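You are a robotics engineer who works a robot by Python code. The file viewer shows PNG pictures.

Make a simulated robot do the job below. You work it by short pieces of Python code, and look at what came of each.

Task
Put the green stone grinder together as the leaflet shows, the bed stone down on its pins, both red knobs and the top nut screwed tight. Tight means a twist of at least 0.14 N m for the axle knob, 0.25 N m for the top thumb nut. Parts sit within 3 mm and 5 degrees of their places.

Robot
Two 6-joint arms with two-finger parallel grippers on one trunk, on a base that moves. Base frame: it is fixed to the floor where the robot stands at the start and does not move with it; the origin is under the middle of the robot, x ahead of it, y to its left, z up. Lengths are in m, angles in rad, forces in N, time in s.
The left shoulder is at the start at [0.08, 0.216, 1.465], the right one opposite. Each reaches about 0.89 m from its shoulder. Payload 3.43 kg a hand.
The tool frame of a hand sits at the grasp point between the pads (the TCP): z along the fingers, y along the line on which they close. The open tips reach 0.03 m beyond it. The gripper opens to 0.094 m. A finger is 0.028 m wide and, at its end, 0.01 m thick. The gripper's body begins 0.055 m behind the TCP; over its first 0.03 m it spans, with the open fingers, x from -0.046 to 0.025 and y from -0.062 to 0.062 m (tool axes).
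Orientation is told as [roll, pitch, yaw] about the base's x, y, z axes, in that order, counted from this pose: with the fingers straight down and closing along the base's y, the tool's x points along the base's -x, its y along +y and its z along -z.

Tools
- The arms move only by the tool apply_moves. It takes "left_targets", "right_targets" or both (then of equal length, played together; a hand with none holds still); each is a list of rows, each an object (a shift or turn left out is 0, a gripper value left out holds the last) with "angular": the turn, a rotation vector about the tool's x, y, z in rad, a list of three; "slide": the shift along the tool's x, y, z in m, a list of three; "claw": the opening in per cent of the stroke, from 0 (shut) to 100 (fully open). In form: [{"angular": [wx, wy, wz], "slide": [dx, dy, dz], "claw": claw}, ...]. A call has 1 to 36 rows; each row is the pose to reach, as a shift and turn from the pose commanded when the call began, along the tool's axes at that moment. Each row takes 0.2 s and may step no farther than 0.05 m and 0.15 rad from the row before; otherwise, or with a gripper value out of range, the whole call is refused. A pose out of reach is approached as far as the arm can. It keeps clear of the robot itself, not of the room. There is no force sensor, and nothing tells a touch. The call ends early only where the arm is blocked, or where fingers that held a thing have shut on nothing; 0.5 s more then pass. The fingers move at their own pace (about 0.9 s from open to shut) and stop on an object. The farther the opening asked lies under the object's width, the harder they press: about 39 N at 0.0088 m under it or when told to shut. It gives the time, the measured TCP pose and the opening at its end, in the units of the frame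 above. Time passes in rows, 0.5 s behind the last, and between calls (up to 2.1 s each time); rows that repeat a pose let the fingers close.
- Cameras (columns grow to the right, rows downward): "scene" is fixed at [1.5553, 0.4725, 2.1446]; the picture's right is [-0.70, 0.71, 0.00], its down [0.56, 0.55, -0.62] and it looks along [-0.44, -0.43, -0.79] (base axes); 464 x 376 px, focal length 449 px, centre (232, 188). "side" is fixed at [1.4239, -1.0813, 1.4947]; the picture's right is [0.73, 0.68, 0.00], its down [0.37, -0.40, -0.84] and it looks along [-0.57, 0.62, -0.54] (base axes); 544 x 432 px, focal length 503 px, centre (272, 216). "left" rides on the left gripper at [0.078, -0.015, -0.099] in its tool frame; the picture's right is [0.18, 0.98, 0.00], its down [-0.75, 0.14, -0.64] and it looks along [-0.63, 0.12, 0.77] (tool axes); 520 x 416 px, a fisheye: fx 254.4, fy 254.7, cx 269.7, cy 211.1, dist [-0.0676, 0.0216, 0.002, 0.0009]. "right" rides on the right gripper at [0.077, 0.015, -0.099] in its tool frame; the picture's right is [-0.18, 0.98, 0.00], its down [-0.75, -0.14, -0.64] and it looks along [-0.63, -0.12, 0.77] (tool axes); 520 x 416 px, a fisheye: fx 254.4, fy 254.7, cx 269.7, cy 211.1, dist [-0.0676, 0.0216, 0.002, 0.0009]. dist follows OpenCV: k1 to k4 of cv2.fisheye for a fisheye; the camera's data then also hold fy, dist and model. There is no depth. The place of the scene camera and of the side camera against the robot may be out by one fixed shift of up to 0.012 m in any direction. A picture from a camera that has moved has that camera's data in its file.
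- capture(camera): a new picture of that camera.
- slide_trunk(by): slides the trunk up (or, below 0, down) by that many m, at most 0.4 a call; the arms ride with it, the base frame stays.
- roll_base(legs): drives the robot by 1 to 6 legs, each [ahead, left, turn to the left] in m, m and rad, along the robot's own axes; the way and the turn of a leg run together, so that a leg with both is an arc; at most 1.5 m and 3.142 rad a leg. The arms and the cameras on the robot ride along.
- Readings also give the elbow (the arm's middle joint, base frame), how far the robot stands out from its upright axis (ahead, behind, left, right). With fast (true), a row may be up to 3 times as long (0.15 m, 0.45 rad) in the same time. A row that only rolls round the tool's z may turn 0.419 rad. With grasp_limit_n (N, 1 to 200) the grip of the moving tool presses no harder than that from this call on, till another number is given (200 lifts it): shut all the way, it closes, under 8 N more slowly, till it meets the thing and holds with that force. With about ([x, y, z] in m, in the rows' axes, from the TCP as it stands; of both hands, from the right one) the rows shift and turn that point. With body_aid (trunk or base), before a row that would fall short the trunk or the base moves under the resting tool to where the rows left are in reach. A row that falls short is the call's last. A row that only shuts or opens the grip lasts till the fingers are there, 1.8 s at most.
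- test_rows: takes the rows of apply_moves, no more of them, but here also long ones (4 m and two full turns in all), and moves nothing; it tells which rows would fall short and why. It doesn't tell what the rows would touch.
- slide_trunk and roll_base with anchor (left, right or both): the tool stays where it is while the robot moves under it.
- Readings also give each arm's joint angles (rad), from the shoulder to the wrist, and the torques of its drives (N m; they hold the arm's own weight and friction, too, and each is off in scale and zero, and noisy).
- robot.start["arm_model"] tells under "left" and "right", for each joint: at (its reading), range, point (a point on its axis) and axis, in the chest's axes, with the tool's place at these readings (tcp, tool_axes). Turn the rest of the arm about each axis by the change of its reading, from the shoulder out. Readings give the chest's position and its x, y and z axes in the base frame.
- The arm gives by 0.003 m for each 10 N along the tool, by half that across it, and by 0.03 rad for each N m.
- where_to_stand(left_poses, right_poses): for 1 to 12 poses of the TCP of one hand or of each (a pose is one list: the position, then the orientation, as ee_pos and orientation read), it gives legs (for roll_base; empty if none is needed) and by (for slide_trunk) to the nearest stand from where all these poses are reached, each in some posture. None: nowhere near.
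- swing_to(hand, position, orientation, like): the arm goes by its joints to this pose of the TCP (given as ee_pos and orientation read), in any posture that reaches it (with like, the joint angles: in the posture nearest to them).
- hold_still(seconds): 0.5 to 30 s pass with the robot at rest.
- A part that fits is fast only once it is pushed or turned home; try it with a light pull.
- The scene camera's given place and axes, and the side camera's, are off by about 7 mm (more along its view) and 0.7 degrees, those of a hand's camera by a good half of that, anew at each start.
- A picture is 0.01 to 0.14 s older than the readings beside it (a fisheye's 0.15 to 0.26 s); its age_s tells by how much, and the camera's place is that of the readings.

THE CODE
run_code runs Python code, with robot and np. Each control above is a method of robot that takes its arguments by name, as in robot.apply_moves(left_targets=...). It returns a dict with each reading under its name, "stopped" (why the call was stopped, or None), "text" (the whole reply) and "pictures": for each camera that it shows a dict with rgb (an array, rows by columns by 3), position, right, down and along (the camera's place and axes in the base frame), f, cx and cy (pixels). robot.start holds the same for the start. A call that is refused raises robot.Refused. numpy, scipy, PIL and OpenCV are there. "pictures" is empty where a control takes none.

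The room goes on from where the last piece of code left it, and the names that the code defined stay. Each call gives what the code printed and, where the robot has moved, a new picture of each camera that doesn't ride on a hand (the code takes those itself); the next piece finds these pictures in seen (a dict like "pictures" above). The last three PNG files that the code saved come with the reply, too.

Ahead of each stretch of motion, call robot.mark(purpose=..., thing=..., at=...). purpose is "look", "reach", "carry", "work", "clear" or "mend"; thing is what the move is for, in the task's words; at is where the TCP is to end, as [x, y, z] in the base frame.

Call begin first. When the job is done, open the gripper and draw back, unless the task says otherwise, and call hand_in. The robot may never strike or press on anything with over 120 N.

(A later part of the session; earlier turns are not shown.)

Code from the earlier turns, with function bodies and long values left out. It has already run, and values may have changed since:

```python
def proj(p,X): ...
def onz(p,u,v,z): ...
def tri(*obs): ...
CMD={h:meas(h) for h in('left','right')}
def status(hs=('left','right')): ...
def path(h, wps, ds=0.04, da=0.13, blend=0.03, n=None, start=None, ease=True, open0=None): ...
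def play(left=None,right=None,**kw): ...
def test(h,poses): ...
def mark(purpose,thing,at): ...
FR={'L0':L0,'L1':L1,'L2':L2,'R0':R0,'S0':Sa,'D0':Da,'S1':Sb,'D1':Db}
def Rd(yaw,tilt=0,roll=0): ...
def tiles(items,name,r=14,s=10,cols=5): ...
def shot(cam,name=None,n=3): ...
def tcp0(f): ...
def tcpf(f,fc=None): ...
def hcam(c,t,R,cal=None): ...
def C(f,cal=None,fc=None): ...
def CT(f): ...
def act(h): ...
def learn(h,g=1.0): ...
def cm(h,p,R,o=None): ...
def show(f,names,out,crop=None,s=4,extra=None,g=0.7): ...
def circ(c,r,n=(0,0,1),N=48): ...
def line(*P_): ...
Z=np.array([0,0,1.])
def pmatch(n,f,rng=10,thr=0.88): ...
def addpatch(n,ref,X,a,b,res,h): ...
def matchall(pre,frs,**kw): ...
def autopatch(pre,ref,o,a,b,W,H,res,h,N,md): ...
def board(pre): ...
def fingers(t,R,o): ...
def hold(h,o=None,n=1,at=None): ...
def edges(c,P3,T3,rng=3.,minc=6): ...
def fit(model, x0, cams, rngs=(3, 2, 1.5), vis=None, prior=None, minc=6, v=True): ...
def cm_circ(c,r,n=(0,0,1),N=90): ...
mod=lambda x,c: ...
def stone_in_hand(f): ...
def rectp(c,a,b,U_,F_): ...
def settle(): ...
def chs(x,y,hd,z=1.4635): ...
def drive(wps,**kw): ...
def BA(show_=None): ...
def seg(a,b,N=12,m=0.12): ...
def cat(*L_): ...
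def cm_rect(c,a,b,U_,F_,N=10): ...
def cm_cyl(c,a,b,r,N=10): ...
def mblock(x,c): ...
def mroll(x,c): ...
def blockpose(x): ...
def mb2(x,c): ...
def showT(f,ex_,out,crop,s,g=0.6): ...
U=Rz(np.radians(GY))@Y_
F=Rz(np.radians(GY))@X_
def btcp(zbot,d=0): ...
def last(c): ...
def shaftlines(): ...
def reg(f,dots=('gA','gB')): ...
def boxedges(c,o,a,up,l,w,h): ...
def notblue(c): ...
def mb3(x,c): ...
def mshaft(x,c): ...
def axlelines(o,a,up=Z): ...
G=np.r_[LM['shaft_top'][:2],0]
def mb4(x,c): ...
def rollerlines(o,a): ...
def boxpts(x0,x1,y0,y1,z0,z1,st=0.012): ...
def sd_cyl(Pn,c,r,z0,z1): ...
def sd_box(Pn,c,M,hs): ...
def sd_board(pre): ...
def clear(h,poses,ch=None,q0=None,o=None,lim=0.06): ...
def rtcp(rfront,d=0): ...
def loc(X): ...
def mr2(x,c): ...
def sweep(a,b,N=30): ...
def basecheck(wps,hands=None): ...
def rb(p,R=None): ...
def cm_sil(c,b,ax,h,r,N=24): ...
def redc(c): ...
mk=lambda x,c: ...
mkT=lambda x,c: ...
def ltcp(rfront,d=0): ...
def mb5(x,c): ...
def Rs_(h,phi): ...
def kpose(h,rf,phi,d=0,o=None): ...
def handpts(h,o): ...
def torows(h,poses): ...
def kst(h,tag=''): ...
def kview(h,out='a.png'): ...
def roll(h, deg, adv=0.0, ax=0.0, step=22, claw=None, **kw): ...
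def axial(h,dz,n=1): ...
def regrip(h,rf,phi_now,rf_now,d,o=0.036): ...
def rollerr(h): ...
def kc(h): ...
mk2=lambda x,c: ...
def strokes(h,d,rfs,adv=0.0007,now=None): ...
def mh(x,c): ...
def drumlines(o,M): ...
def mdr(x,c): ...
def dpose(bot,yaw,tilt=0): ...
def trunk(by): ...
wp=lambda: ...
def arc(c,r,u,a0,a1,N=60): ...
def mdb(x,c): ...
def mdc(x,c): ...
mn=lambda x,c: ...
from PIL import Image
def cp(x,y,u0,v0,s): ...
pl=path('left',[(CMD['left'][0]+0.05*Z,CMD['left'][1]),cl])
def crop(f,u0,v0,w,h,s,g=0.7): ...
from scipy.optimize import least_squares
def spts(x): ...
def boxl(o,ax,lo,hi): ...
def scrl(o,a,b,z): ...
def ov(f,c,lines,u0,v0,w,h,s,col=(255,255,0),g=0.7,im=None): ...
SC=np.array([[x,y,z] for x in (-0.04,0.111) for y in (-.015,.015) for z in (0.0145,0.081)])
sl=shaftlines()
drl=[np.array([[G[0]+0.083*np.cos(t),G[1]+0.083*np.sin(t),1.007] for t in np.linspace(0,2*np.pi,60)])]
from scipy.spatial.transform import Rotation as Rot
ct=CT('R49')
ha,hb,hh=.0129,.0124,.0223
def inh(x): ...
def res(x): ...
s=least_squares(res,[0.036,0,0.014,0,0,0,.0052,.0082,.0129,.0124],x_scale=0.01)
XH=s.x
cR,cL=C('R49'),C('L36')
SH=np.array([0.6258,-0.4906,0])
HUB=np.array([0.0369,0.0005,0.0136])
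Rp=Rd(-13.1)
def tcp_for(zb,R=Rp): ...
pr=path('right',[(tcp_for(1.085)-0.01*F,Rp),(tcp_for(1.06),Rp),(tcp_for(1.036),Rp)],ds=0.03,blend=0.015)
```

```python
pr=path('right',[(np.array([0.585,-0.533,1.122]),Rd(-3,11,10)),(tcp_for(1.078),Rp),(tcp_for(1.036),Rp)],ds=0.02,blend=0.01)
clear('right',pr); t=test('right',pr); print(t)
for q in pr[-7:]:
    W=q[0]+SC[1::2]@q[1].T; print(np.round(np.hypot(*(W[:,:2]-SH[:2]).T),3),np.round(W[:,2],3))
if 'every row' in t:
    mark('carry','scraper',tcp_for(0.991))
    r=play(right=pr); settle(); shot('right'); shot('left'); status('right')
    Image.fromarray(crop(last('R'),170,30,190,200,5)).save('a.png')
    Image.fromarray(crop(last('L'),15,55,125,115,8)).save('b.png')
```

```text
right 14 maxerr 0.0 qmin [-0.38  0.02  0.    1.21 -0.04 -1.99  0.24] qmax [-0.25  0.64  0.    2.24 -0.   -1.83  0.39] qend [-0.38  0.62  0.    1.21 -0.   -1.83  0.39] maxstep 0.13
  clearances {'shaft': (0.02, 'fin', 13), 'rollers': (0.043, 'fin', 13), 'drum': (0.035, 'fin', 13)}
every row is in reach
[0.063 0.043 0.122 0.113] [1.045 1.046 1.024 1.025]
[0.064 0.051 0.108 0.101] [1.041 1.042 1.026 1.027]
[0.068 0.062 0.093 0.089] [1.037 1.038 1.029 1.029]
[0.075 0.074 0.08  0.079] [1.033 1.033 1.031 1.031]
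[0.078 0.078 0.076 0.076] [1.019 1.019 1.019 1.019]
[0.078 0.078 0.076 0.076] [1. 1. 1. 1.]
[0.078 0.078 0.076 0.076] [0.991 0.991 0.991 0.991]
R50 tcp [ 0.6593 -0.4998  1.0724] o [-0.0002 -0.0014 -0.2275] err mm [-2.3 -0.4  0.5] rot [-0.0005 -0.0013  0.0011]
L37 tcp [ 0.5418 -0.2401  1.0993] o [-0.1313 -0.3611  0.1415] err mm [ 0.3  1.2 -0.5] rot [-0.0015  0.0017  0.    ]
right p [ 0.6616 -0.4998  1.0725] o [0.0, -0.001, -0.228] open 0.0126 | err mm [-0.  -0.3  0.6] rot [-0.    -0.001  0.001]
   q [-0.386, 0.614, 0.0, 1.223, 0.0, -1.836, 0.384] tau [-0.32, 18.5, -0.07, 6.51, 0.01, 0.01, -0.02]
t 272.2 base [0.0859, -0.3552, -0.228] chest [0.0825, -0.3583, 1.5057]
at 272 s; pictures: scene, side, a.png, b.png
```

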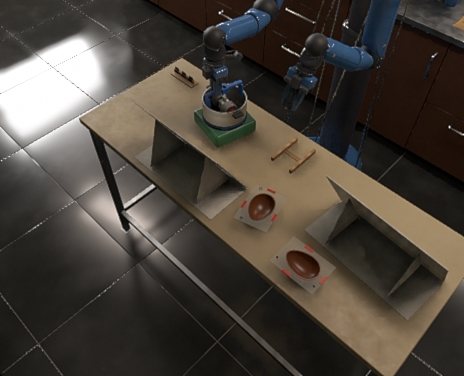

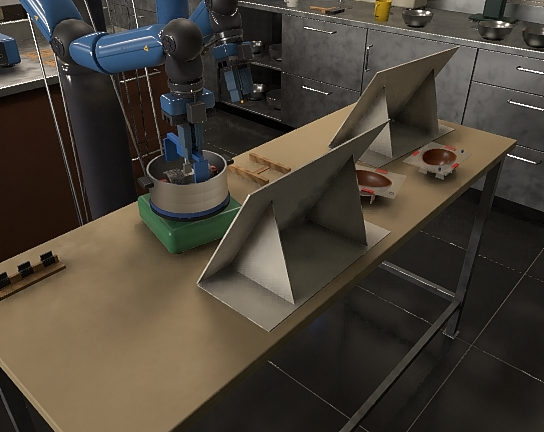

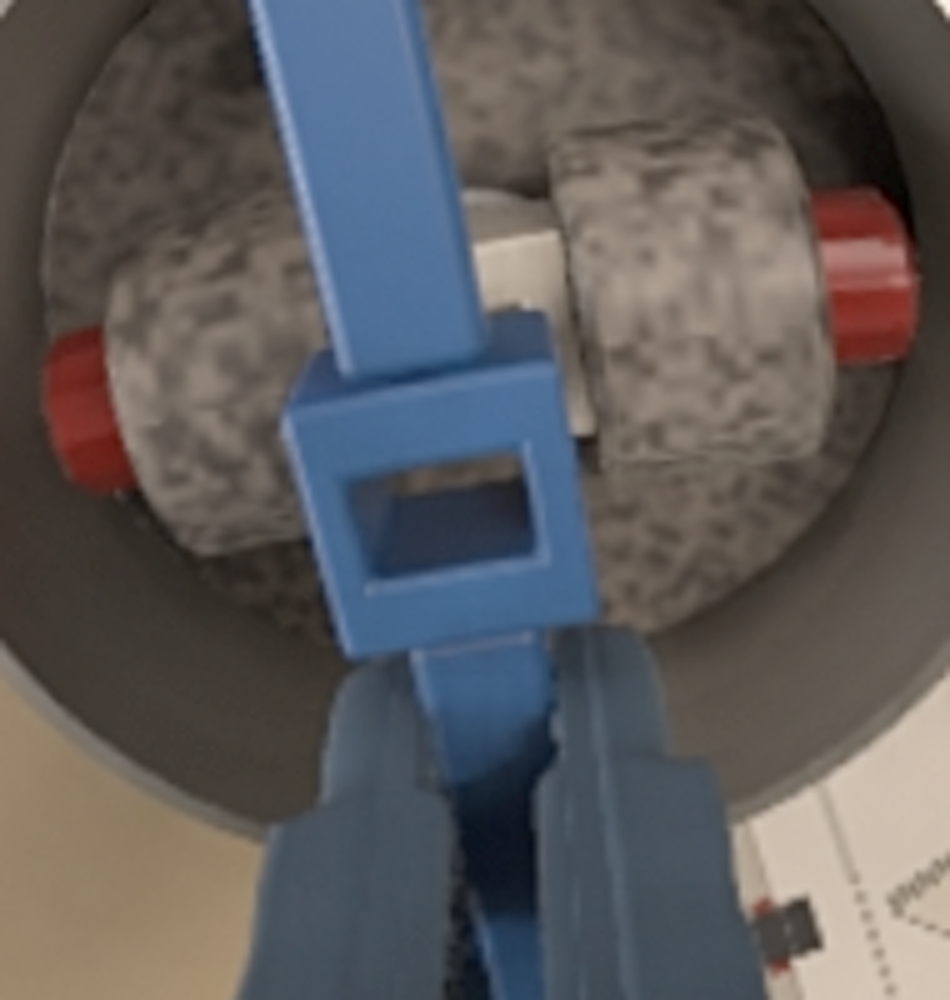

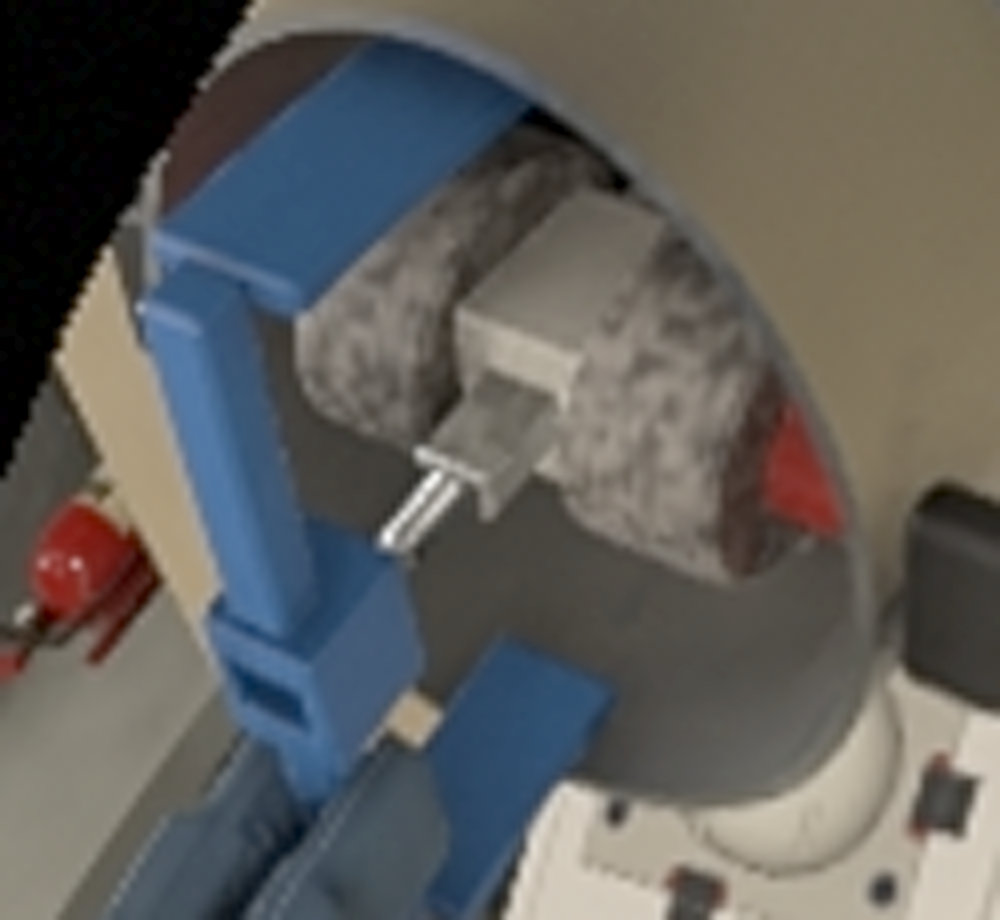

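```python
cR,cL=C('R50'),C('L37'); p,R=tcpf('R50')
hubw=p+R@HUB; print('hub top',loc(hubw),'SH',loc(SH+Z))
for u,v in [(557,231),(596,435)]: print('blk',loc(onz(cR,*cp(u,v,170,30,5),0.991)))
print('rect',loc(onz(cR,*cp(522,300,170,30,5),0.991)))
for nm,u,v,z in [('tip',395,545,1.027),('rt1',416,455,1.010),('rt2',486,477,1.010),('rt3',489,518,1.010),('blk',458,308,0.991),('slot',272,697,hubw[2]),('h1',208,620,hubw[2]),('h2',312,662,hubw[2]),('h3',340,772,hubw[2]),('hb2',400,560,hubw[2]-.0223),('hb3',424,665,hubw[2]-.0223)]:
    print(nm,loc(onz(cL,*cp(u,v,15,55,8),z)))
def axlel(o):
    L=boxl(o,[F,U,Z],(-.0155,-.0145,.017),(.0155,.0145,.0173))
    for u in (-.05,-.018,.018,.05): L.append(np.array([o+u*U+0.029*(np.cos(t)*F+np.sin(t)*Z) for t in np.linspace(0,np.pi,20)]))
    for u in (-.071,.071): L.append(np.array([o+u*U+0.014*(np.cos(t)*F+np.sin(t)*Z) for t in np.linspace(0,np.pi,20)]))
    for r_,z in ((0.0825,1.007),(0.079,0.944)): L.append(np.array([[o[0]+r_*np.cos(t),o[1]+r_*np.sin(t),z] for t in np.linspace(0,2*np.pi,60)]))
    return L
Image.fromarray(ov('R50',cR,axlel(SH+0.9737*Z),135,0,260,220,4)).save('a.png')
```

```text
hub top [-1.4 -1.3 85.1] SH [-0.3 -0.7 26.3]
blk [-15.5  14.7  17.3]
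blk [16.6 15.2 17.3]
rect [-5.9  8.1 17.3]
tip [-3.7  1.9 53.3]
rt1 [-2.6 -8.7 36.3]
rt2 [-4.6  8.4 36.3]
rt3 [ 5.4  7.5 36.3]
blk [-16.4 -13.8  17.3]
slot [-4.5  1.9 85.1]
h1 [-17.3  -8.6  85.1]
h2 [-19.8  16.   85.1]
h3 [ 7.8 13.6 85.1]
hb2 [-16.2  14.4  62.8]
hb3 [ 8.6 14.1 62.8]
at 272 s; pictures: a.png
```

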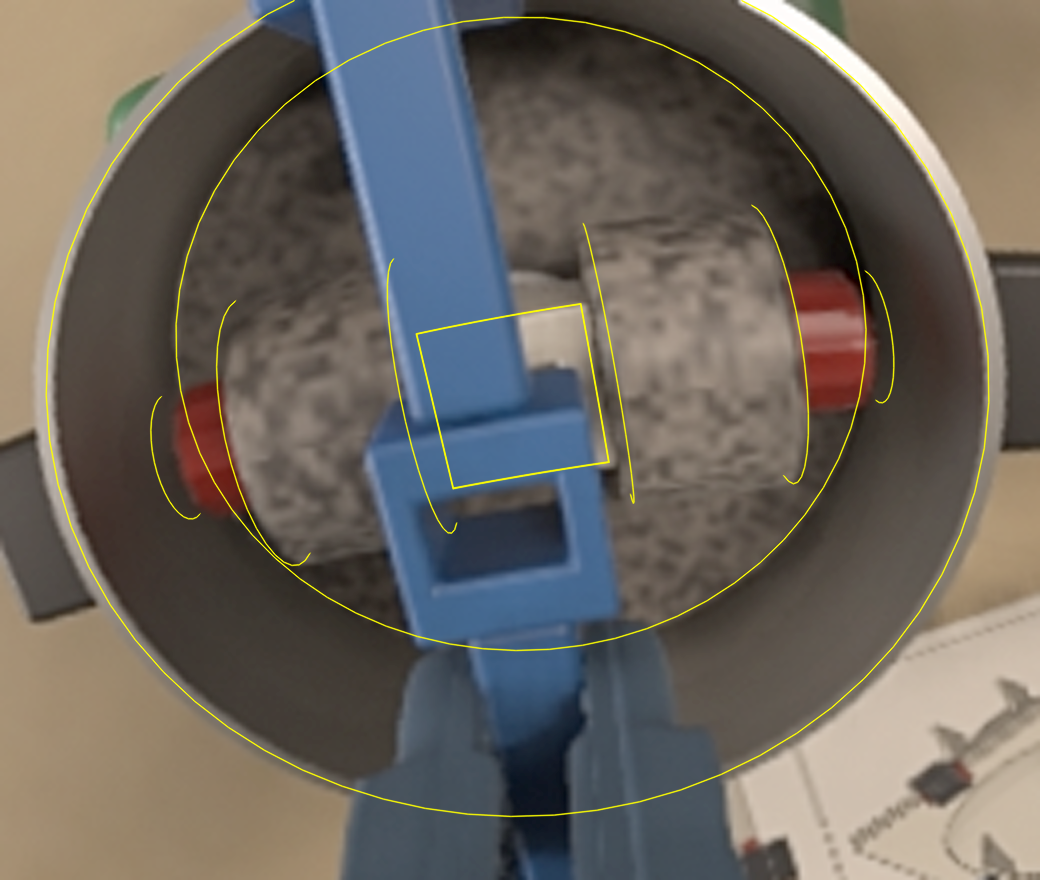

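```python
p0,R0=CMD['right'][:2]
pr=path('right',[(p0+0.0013*F+0.0008*U-0.006*Z,R0),(p0+0.0013*F+0.0008*U-0.0235*Z,R0)],ds=0.007,blend=0.003)
mark('carry','scraper',tcp_for(0.991))
r=play(right=pr); settle(); shot('right'); shot('left'); status('right')
Image.fromarray(crop(last('R'),205,60,110,110,9)).save('a.png')
Image.fromarray(crop(last('L'),35,75,70,70,12)).save('b.png')
```

```text
R51 tcp [ 0.6621 -0.4975  1.0487] o [-0.0007 -0.     -0.226 ] err mm [-1.   1.4  0.3] rot [-0.0007  0.0001  0.0026]
L38 tcp [ 0.5417 -0.2401  1.0993] o [-0.1314 -0.3612  0.1414] err mm [ 0.2  1.2 -0.5] rot [-0.0016  0.0016 -0.0001]
right p [ 0.6633 -0.4972  1.0508] o [0.0, 0.001, -0.228] open 0.0126 | err mm [0.2 1.8 2.4] rot [0.    0.001 0.001]
   q [-0.386, 0.614, 0.0, 1.15, 0.0, -1.765, 0.386] tau [-0.04, 18.83, -0.19, 6.73, -0.06, 0.21, -0.01]
t 274.0 base [0.0859, -0.3552, -0.228] chest [0.0823, -0.3583, 1.5057]
at 274 s; pictures: scene, side, a.png, b.png
```

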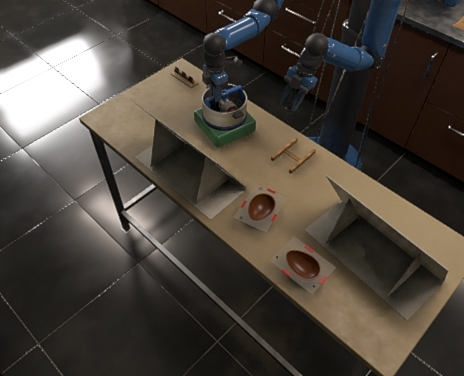

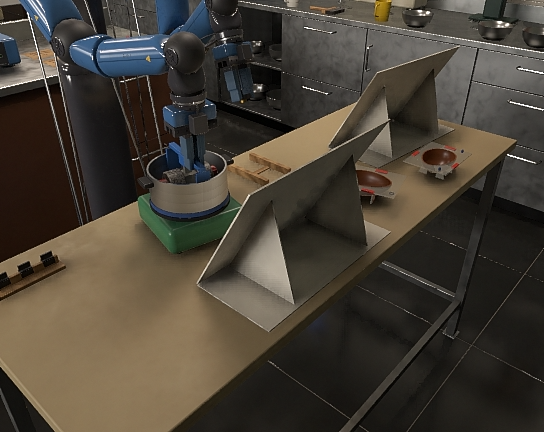

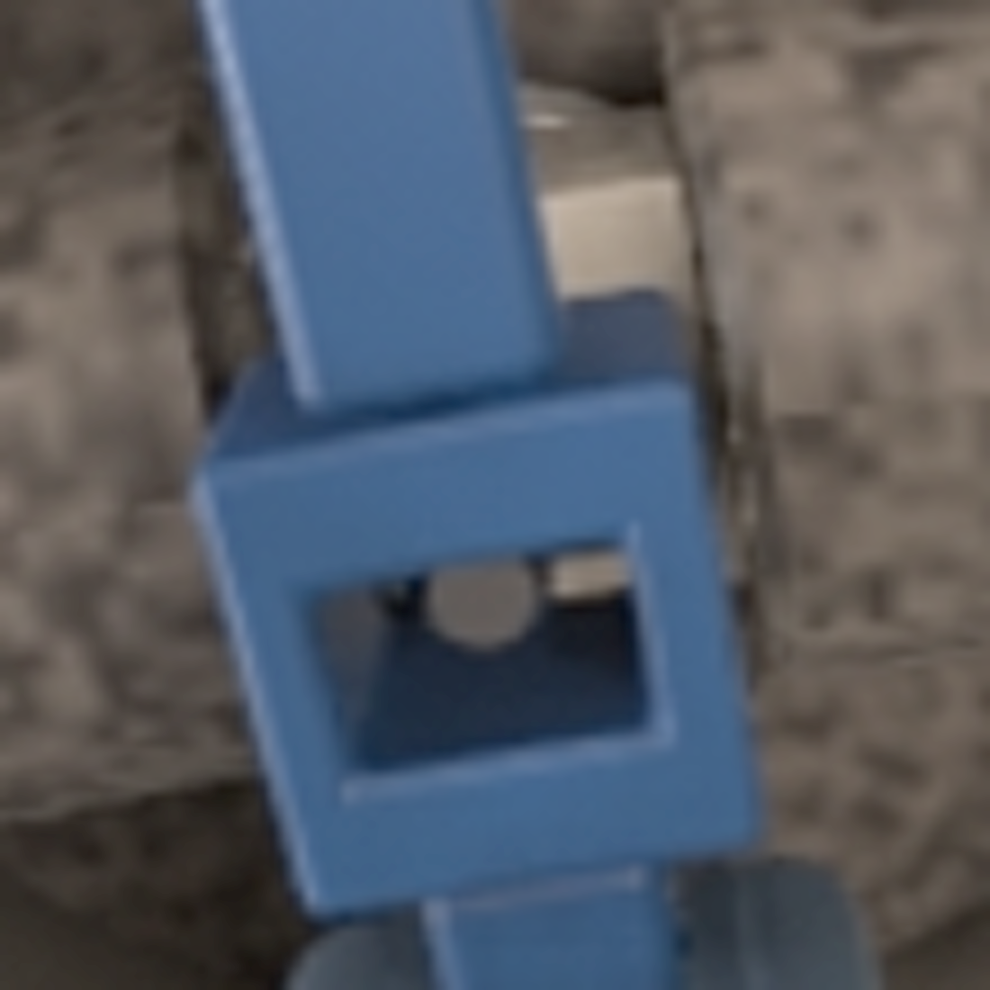

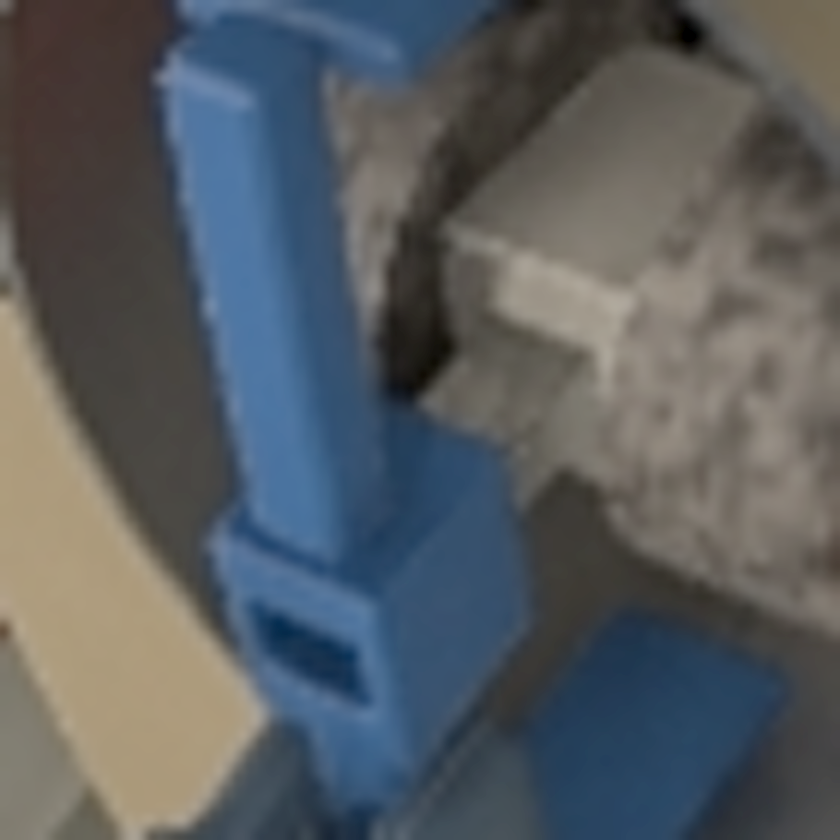

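```python
cR,cL=C('R51'),C('L38'); p,R=tcpf('R51')
hubw=p+R@HUB; print('hub top',loc(hubw))
for z in (1.026,1.027,1.028): print('tip',z,loc(onz(cR,*cp(483,597,205,60,9),z)), np.linalg.norm(onz(cR,*cp(426,603,205,60,9),z)-onz(cR,*cp(540,591,205,60,9),z)))
print('blk',loc(onz(cR,*cp(682,177,205,60,9),0.991)))
print('tip tri',[loc(tri((cR,*cp(483,597,205,60,9)),(C('L37'),*cp(u,v,15,55,8)))[0]) for u,v in [(395,545),(398,553)]])
print('slot L',loc(onz(cL,*cp(310,651,35,75,12),hubw[2])))
```

```text
hub top [ 0.2  1.6 62.5]
tip 1.026 [ 0.6  1.  52.3] 0.006405306040059608
tip 1.027 [ 0.2  1.1 53.3] 0.006352195130643651
tip 1.028 [-0.1  1.2 54.3] 0.006299084221227714
blk [-15.5  16.4  17.3]
tip tri [array([ 0.2,  0.2, 51.5]), array([ 0.5,  0.7, 52. ])]
slot L [-3.   3.2 62.5]
at 274 s; pictures: none, as the robot has not moved
```

```python
p0,R0=CMD['right'][:2]
pr=path('right',[(p0+0.0002*F-0.0004*U-0.009*Z,R0)],ds=0.003)
mark('carry','scraper',tcp_for(0.991))
r=play(right=pr); shot('right'); shot('left'); status('right')
Image.fromarray(np.hstack([crop(last('R'),205,60,110,110,7),crop(last('L'),35,75,70,70,11)])).save('a.png')
```

```text
R52 tcp [ 0.6612 -0.499   1.0407] o [ 0.0004  0.0025 -0.2292] err mm [-2.   0.4  1.3] rot [ 0.001   0.0024 -0.0005]
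L39 tcp [ 0.5414 -0.2398  1.0994] o [-0.1318 -0.3616  0.1416] err mm [-0.1  1.5 -0.4] rot [-0.0019  0.0012 -0.    ]
right p [ 0.6631 -0.4982  1.0402] o [0.003, 0.002, -0.23] open 0.0126 | err mm [-0.1  1.2  0.8] rot [ 0.003  0.001 -0.001]
   q [-0.384, 0.613, 0.0, 1.126, 0.002, -1.74, 0.386] tau [0.52, 18.62, -0.09, 6.56, -0.43, 0.53, -0.04]
t 275.4 base [0.0859, -0.3552, -0.228] chest [0.083, -0.357, 1.5045]
at 275 s; pictures: scene, side, a.png
```

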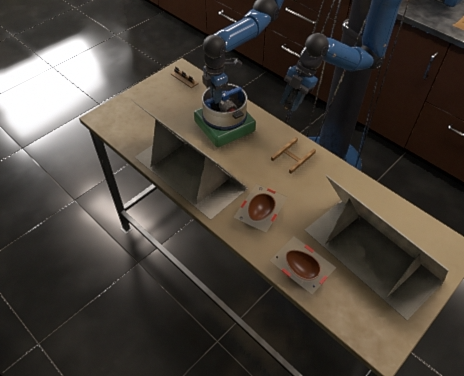

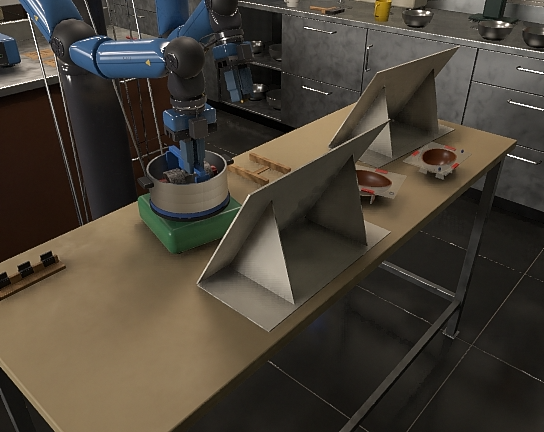

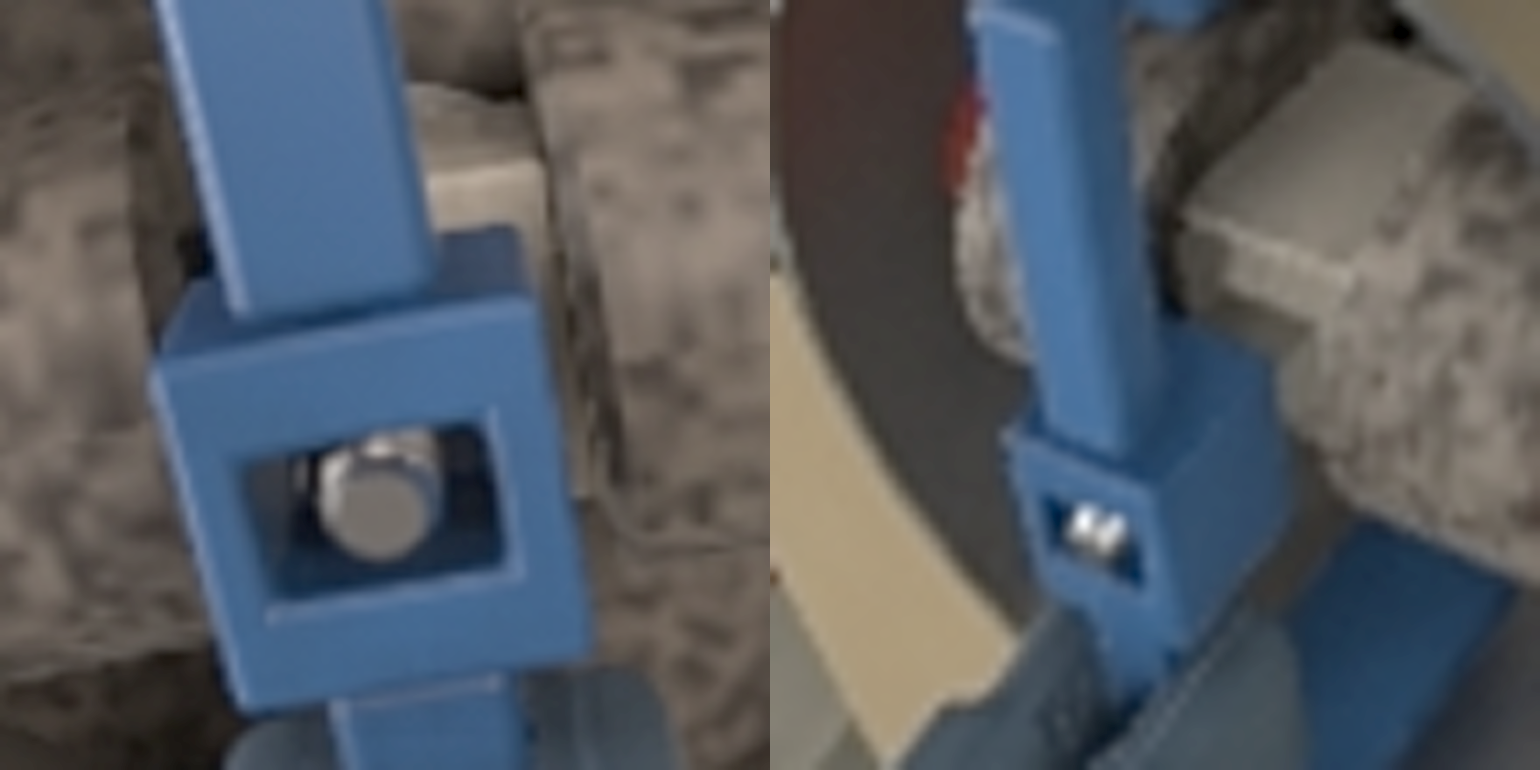

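```python
p0,R0=CMD['right'][:2]
pr=path('right',[(p0-0.0145*Z,R0)],ds=0.004)
mark('carry','scraper',pr[-1][0])
r=play(right=pr); shot('right'); shot('left'); status('right')
Image.fromarray(np.hstack([crop(last('R'),205,60,110,110,7),crop(last('L'),35,75,70,70,11)])).save('a.png')
```

```text
R53 tcp [ 0.661  -0.4993  1.0301] o [ 0.0026  0.0024 -0.2297] err mm [-2.2  0.1  5.2] rot [ 0.0031  0.0018 -0.001 ]
L40 tcp [ 0.54   -0.2388  1.1021] o [-0.1342 -0.3636  0.1408] err mm [-1.5  2.5  2.3] rot [-0.0038 -0.0011 -0.0017]
right p [ 0.6634 -0.499   1.0297] o [0.003, 0.003, -0.23] open 0.0126 | err mm [0.2 0.4 4.8] rot [ 0.004  0.002 -0.001]
   q [-0.384, 0.614, 0.0, 1.086, 0.003, -1.703, 0.384] tau [0.3, 15.37, 0.15, 4.39, -0.34, 0.72, -0.1]
t 276.6 base [0.0859, -0.3552, -0.228] chest [0.0824, -0.3567, 1.5048]
at 277 s; pictures: scene, side, a.png
```

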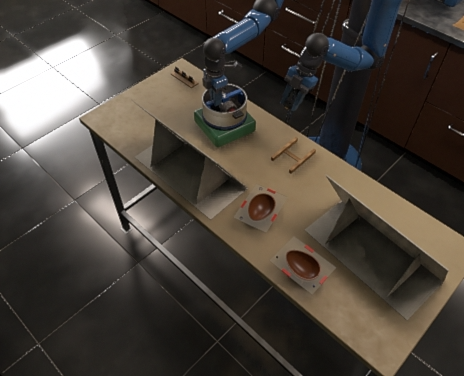

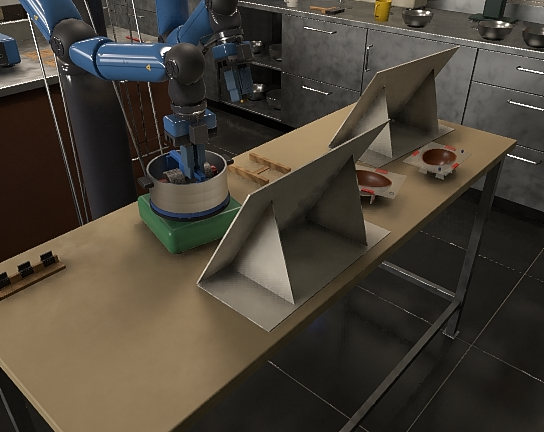

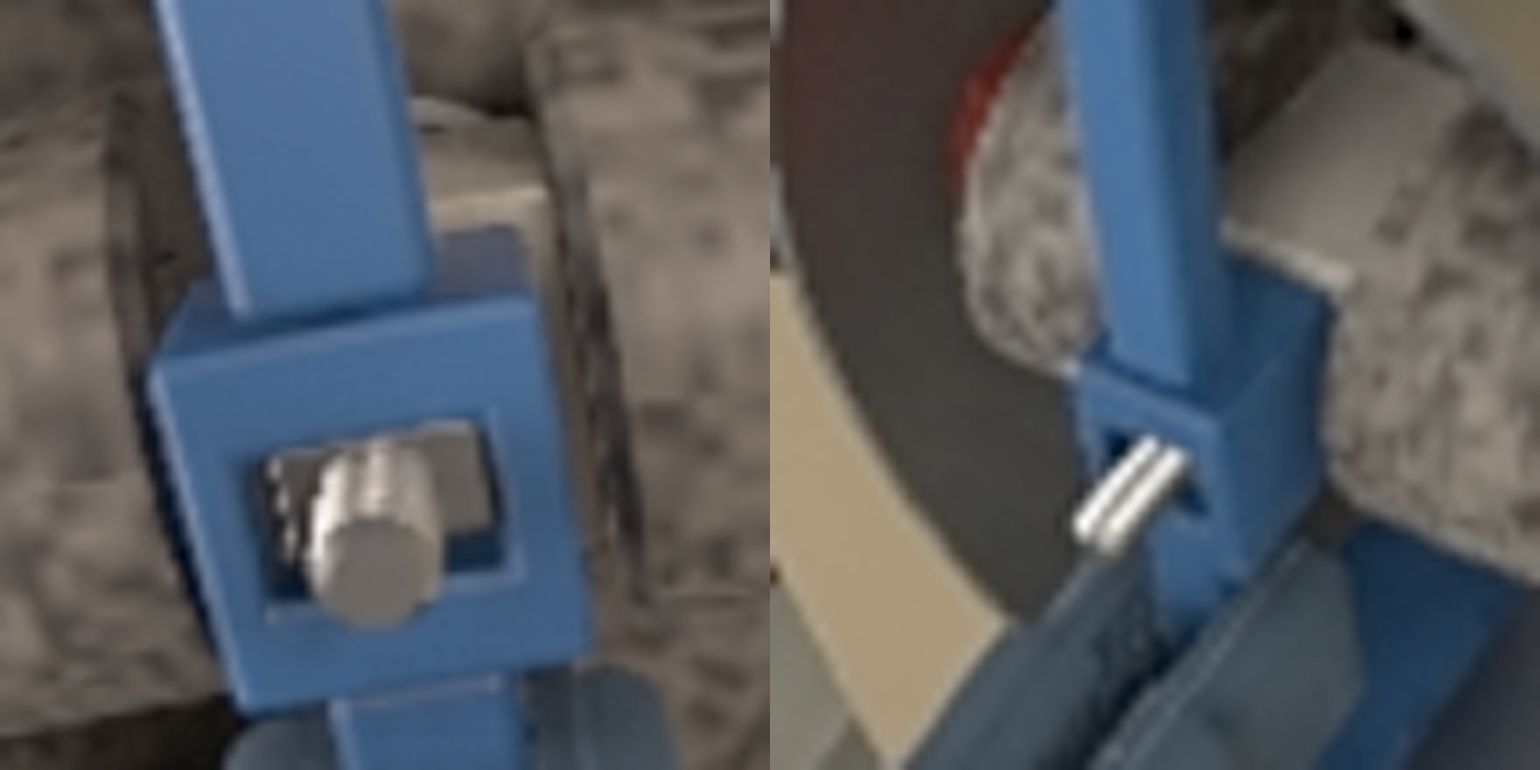

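```python
shot('left'); shot('right'); fl=last('L'); fr=last('R')
cL=C(fl); cR=C(fr)
im=crop(fl,55,85,45,45,20)
Image.fromarray(im).save('a.png')
im2=crop('L37',55,85,45,45,20); Image.fromarray(im2).save('b.png')
Image.fromarray(crop(fr,215,70,90,90,11)).save('c.png')
```

```text
L41 tcp [ 0.54   -0.2388  1.1021] o [-0.1342 -0.3636  0.1408] err mm [-1.5  2.5  2.3] rot [-0.0038 -0.0011 -0.0017]
R54 tcp [ 0.661  -0.4993  1.0301] o [ 0.0026  0.0024 -0.2297] err mm [-2.2  0.1  5.2] rot [ 0.0031  0.0018 -0.001 ]
at 277 s; pictures: a.png, b.png, c.png
```

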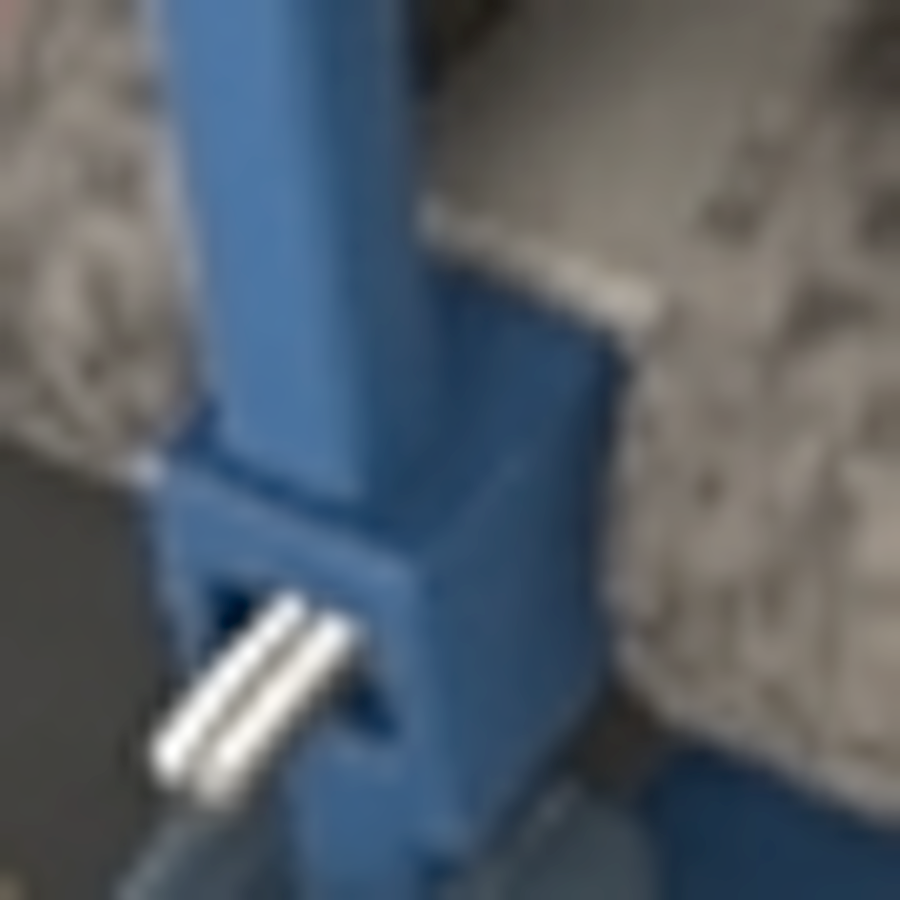

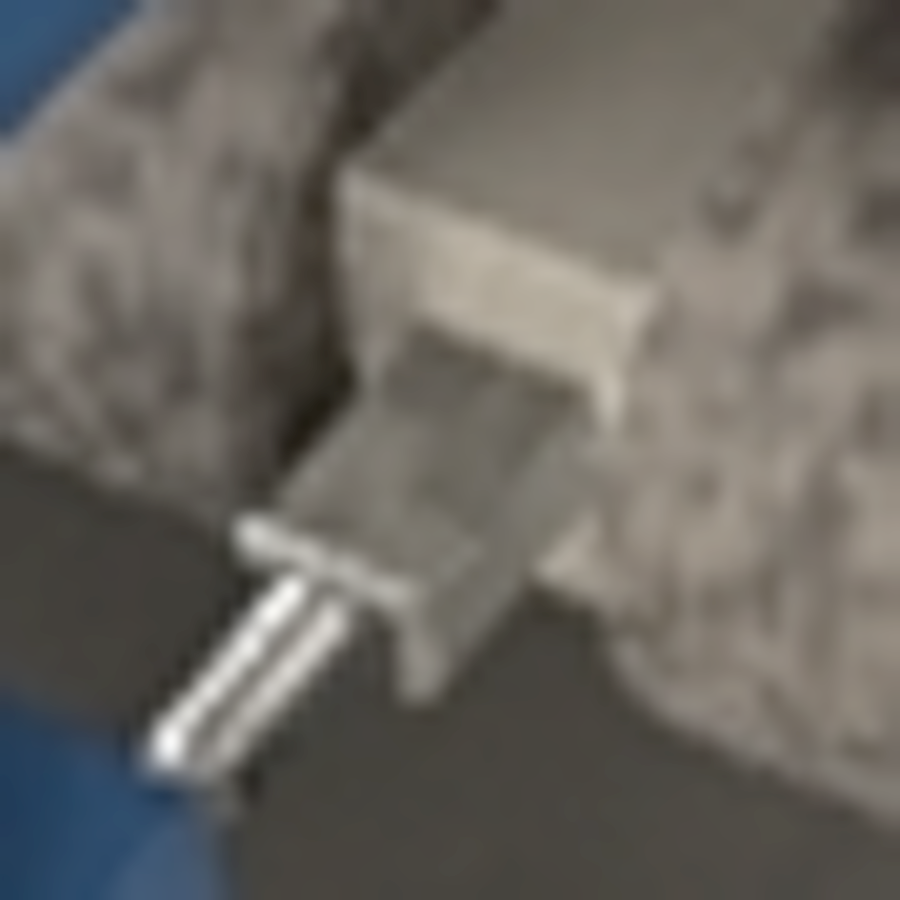

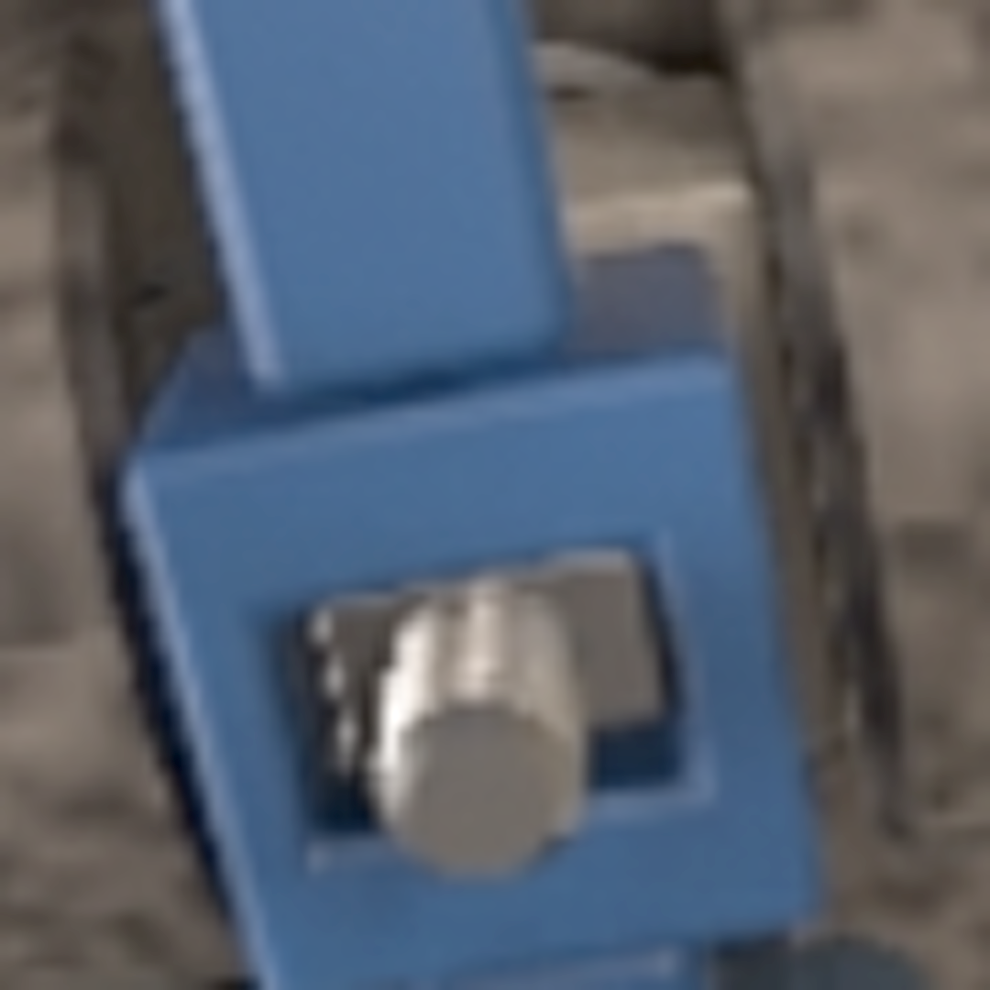

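```python
p0,R0=CMD['right'][:2]
pa=hold('right',0.026,1)
obsR=(np.array([0.595,-0.68,1.075]),Rd(22,35))
pb=path('right',[(p0+0.055*Z,R0),(np.array([0.64,-0.60,1.085]),Rd(0,14)),obsR],start=pa[-1],open0=0.026,blend=0.02)
Rn0=Rd(124)
SHn=np.array([0.6263,-0.4902,0])
pl=path('left',[(np.array([0.60,-0.37,1.10]),Rd(-26,13,-85)),(SHn+1.092*Z,Rd(-37,0,-161))],blend=0.02)
print(len(pb),len(pl))
clear('right',pb); clear('left',pl)
nl=3
PL=hold('left',None,nl)+pl; PR=pb+hold('right',None,len(PL)-len(pb),at=pb[-1])
print([round(float(np.linalg.norm(a[0]-b[0])),3) for a,b in zip(PL,PR)])
print(test('left',pl)); print(test('right',pb)); print(pb[0],PL[0],PR[-1])
```

```text
Traceback (most recent call last):
  File "code124", line 4, in <module>
    pb=path('right',[(p0+0.055*Z,R0),(np.array([0.64,-0.60,1.085]),Rd(0,14)),obsR],start=pa[-1],open0=0.026,blend=0.02)
  File "code5", line 58, in path
    p0,R0=start if start is not None else CMD[h]
    ^^^^^
ValueError: too many values to unpack (expected 2)
at 277 s; pictures: none, as the robot has not moved
```

```python
pb=path('right',[(p0+0.055*Z,R0,0.026),(np.array([0.64,-0.60,1.085]),Rd(0,14)),obsR],open0=0.026,blend=0.02)
SHn=np.array([0.6263,-0.4902,0])
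pl=path('left',[(np.array([0.60,-0.37,1.10]),Rd(-26,13,-85)),(SHn+1.092*Z,Rd(-37,0,-161))],blend=0.02)
print(len(pb),len(pl))
clear('right',pb); clear('left',pl)
nl=3
PL=hold('left',None,nl)+pl; PR=pb+hold('right',None,len(PL)-len(pb),at=pb[-1])
print([round(float(np.linalg.norm(a[0]-b[0])),3) for a,b in zip(PL,PR)])
print(test('right',pb)); print(pb[0],PL[0],PR[-1])
```

```text
10 18
right 10 maxerr 0.0 qmin [-0.38  0.15  0.    1.13 -0.01 -1.84 -0.67] qmax [ 0.13  0.62  0.    1.82  0.4  -1.5   0.38] qend [ 0.13  0.15  0.    1.82  0.4  -1.5  -0.67] maxstep 0.16
  clearances {'shaft': (0.019, 'fin', 0), 'rollers': (0.017, 'fin', 0), 'drum': (0.023, 'fin', 0)}
left 18 maxerr 0.0 qmin [-0.43 -0.13  0.    1.4  -0.05 -1.96  0.43] qmax [-0.03  0.55  0.    2.3   0.   -1.8   2.83] qend [-0.43  0.55  0.    1.4   0.   -1.95  2.83] maxstep 0.16
  clearances {'shaft': (0.035, 'fin', 16), 'rollers': (0.059, 'fin', 17), 'drum': (0.055, 'fin', 13)}
[0.291, 0.29, 0.313, 0.334, 0.344, 0.343, 0.34, 0.339, 0.338, 0.33, 0.313, 0.3, 0.287, 0.274, 0.262, 0.249, 0.236, 0.224, 0.212, 0.199, 0.193]
every row is in reach
(array([ 0.6632, -0.4994,  1.0427]), array([[-0.974 ,  0.2267,  0.    ],
       [ 0.2267,  0.974 ,  0.    ],
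       [ 0.    ,  0.    , -1.    ]]), 0.026) (array([ 0.5415, -0.2413,  1.0998]), array([[-0.9256, -0.0938,  0.3668],
       [-0.1314,  0.9882, -0.0789],
       [-0.3551, -0.1212, -0.9269]]), None) (array([ 0.595, -0.68 ,  1.075]), array([[-0.7595, -0.3746,  0.5318],
       [-0.3069,  0.9272,  0.2149],
       [-0.5736,  0.    , -0.8192]]), None)
at 277 s; pictures: scene, side
```

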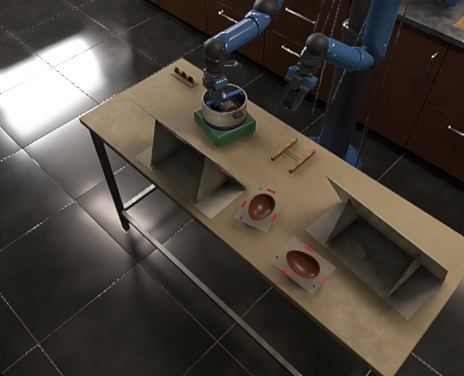

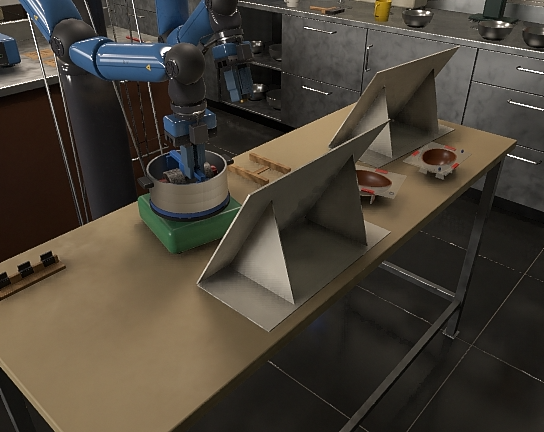

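```python
mark('clear','scraper',obsR[0])
q=(p0+0.002*Z,R0,None)
r=play(right=[q]+hold('right',0.026,1,at=q)+pb); status('right')
shot('right'); shot('left')
Image.fromarray(FR[last('R')]['rgb']).save('a.png')
Image.fromarray(np.hstack([crop(last('L'),55,85,45,45,15),crop('L41',55,85,45,45,15)])).save('b.png')
Image.fromarray(crop(last('L'),216,122,100,100,9,0.45)).save('c.png')
```

```text
right p [ 0.5955 -0.6788  1.0776] o [0.001, -0.608, 0.385] open 0.0255 | err mm [0.5 1.2 2.6] rot [-0.     0.003  0.002]
   q [0.124, 0.154, 0.0, 1.829, 0.394, -1.51, -0.663] tau [-0.12, 11.68, -0.11, 6.87, 0.43, 0.39, 0.07]
t 279.7 base [0.0859, -0.3552, -0.228] chest [0.0836, -0.3594, 1.5051]
R55 tcp [ 0.5928 -0.6788  1.0774] o [-0.0015 -0.6093  0.3849] err mm [-2.2  1.2  2.4] rot [-0.0017  0.001   0.0001]
L42 tcp [ 0.5421 -0.2391  1.1003] o [-0.1325 -0.3624  0.1407] err mm [0.6 2.2 0.5] rot [-0.0024  0.0003 -0.0012]
at 280 s; pictures: scene, side, a.png, b.png, c.png
```

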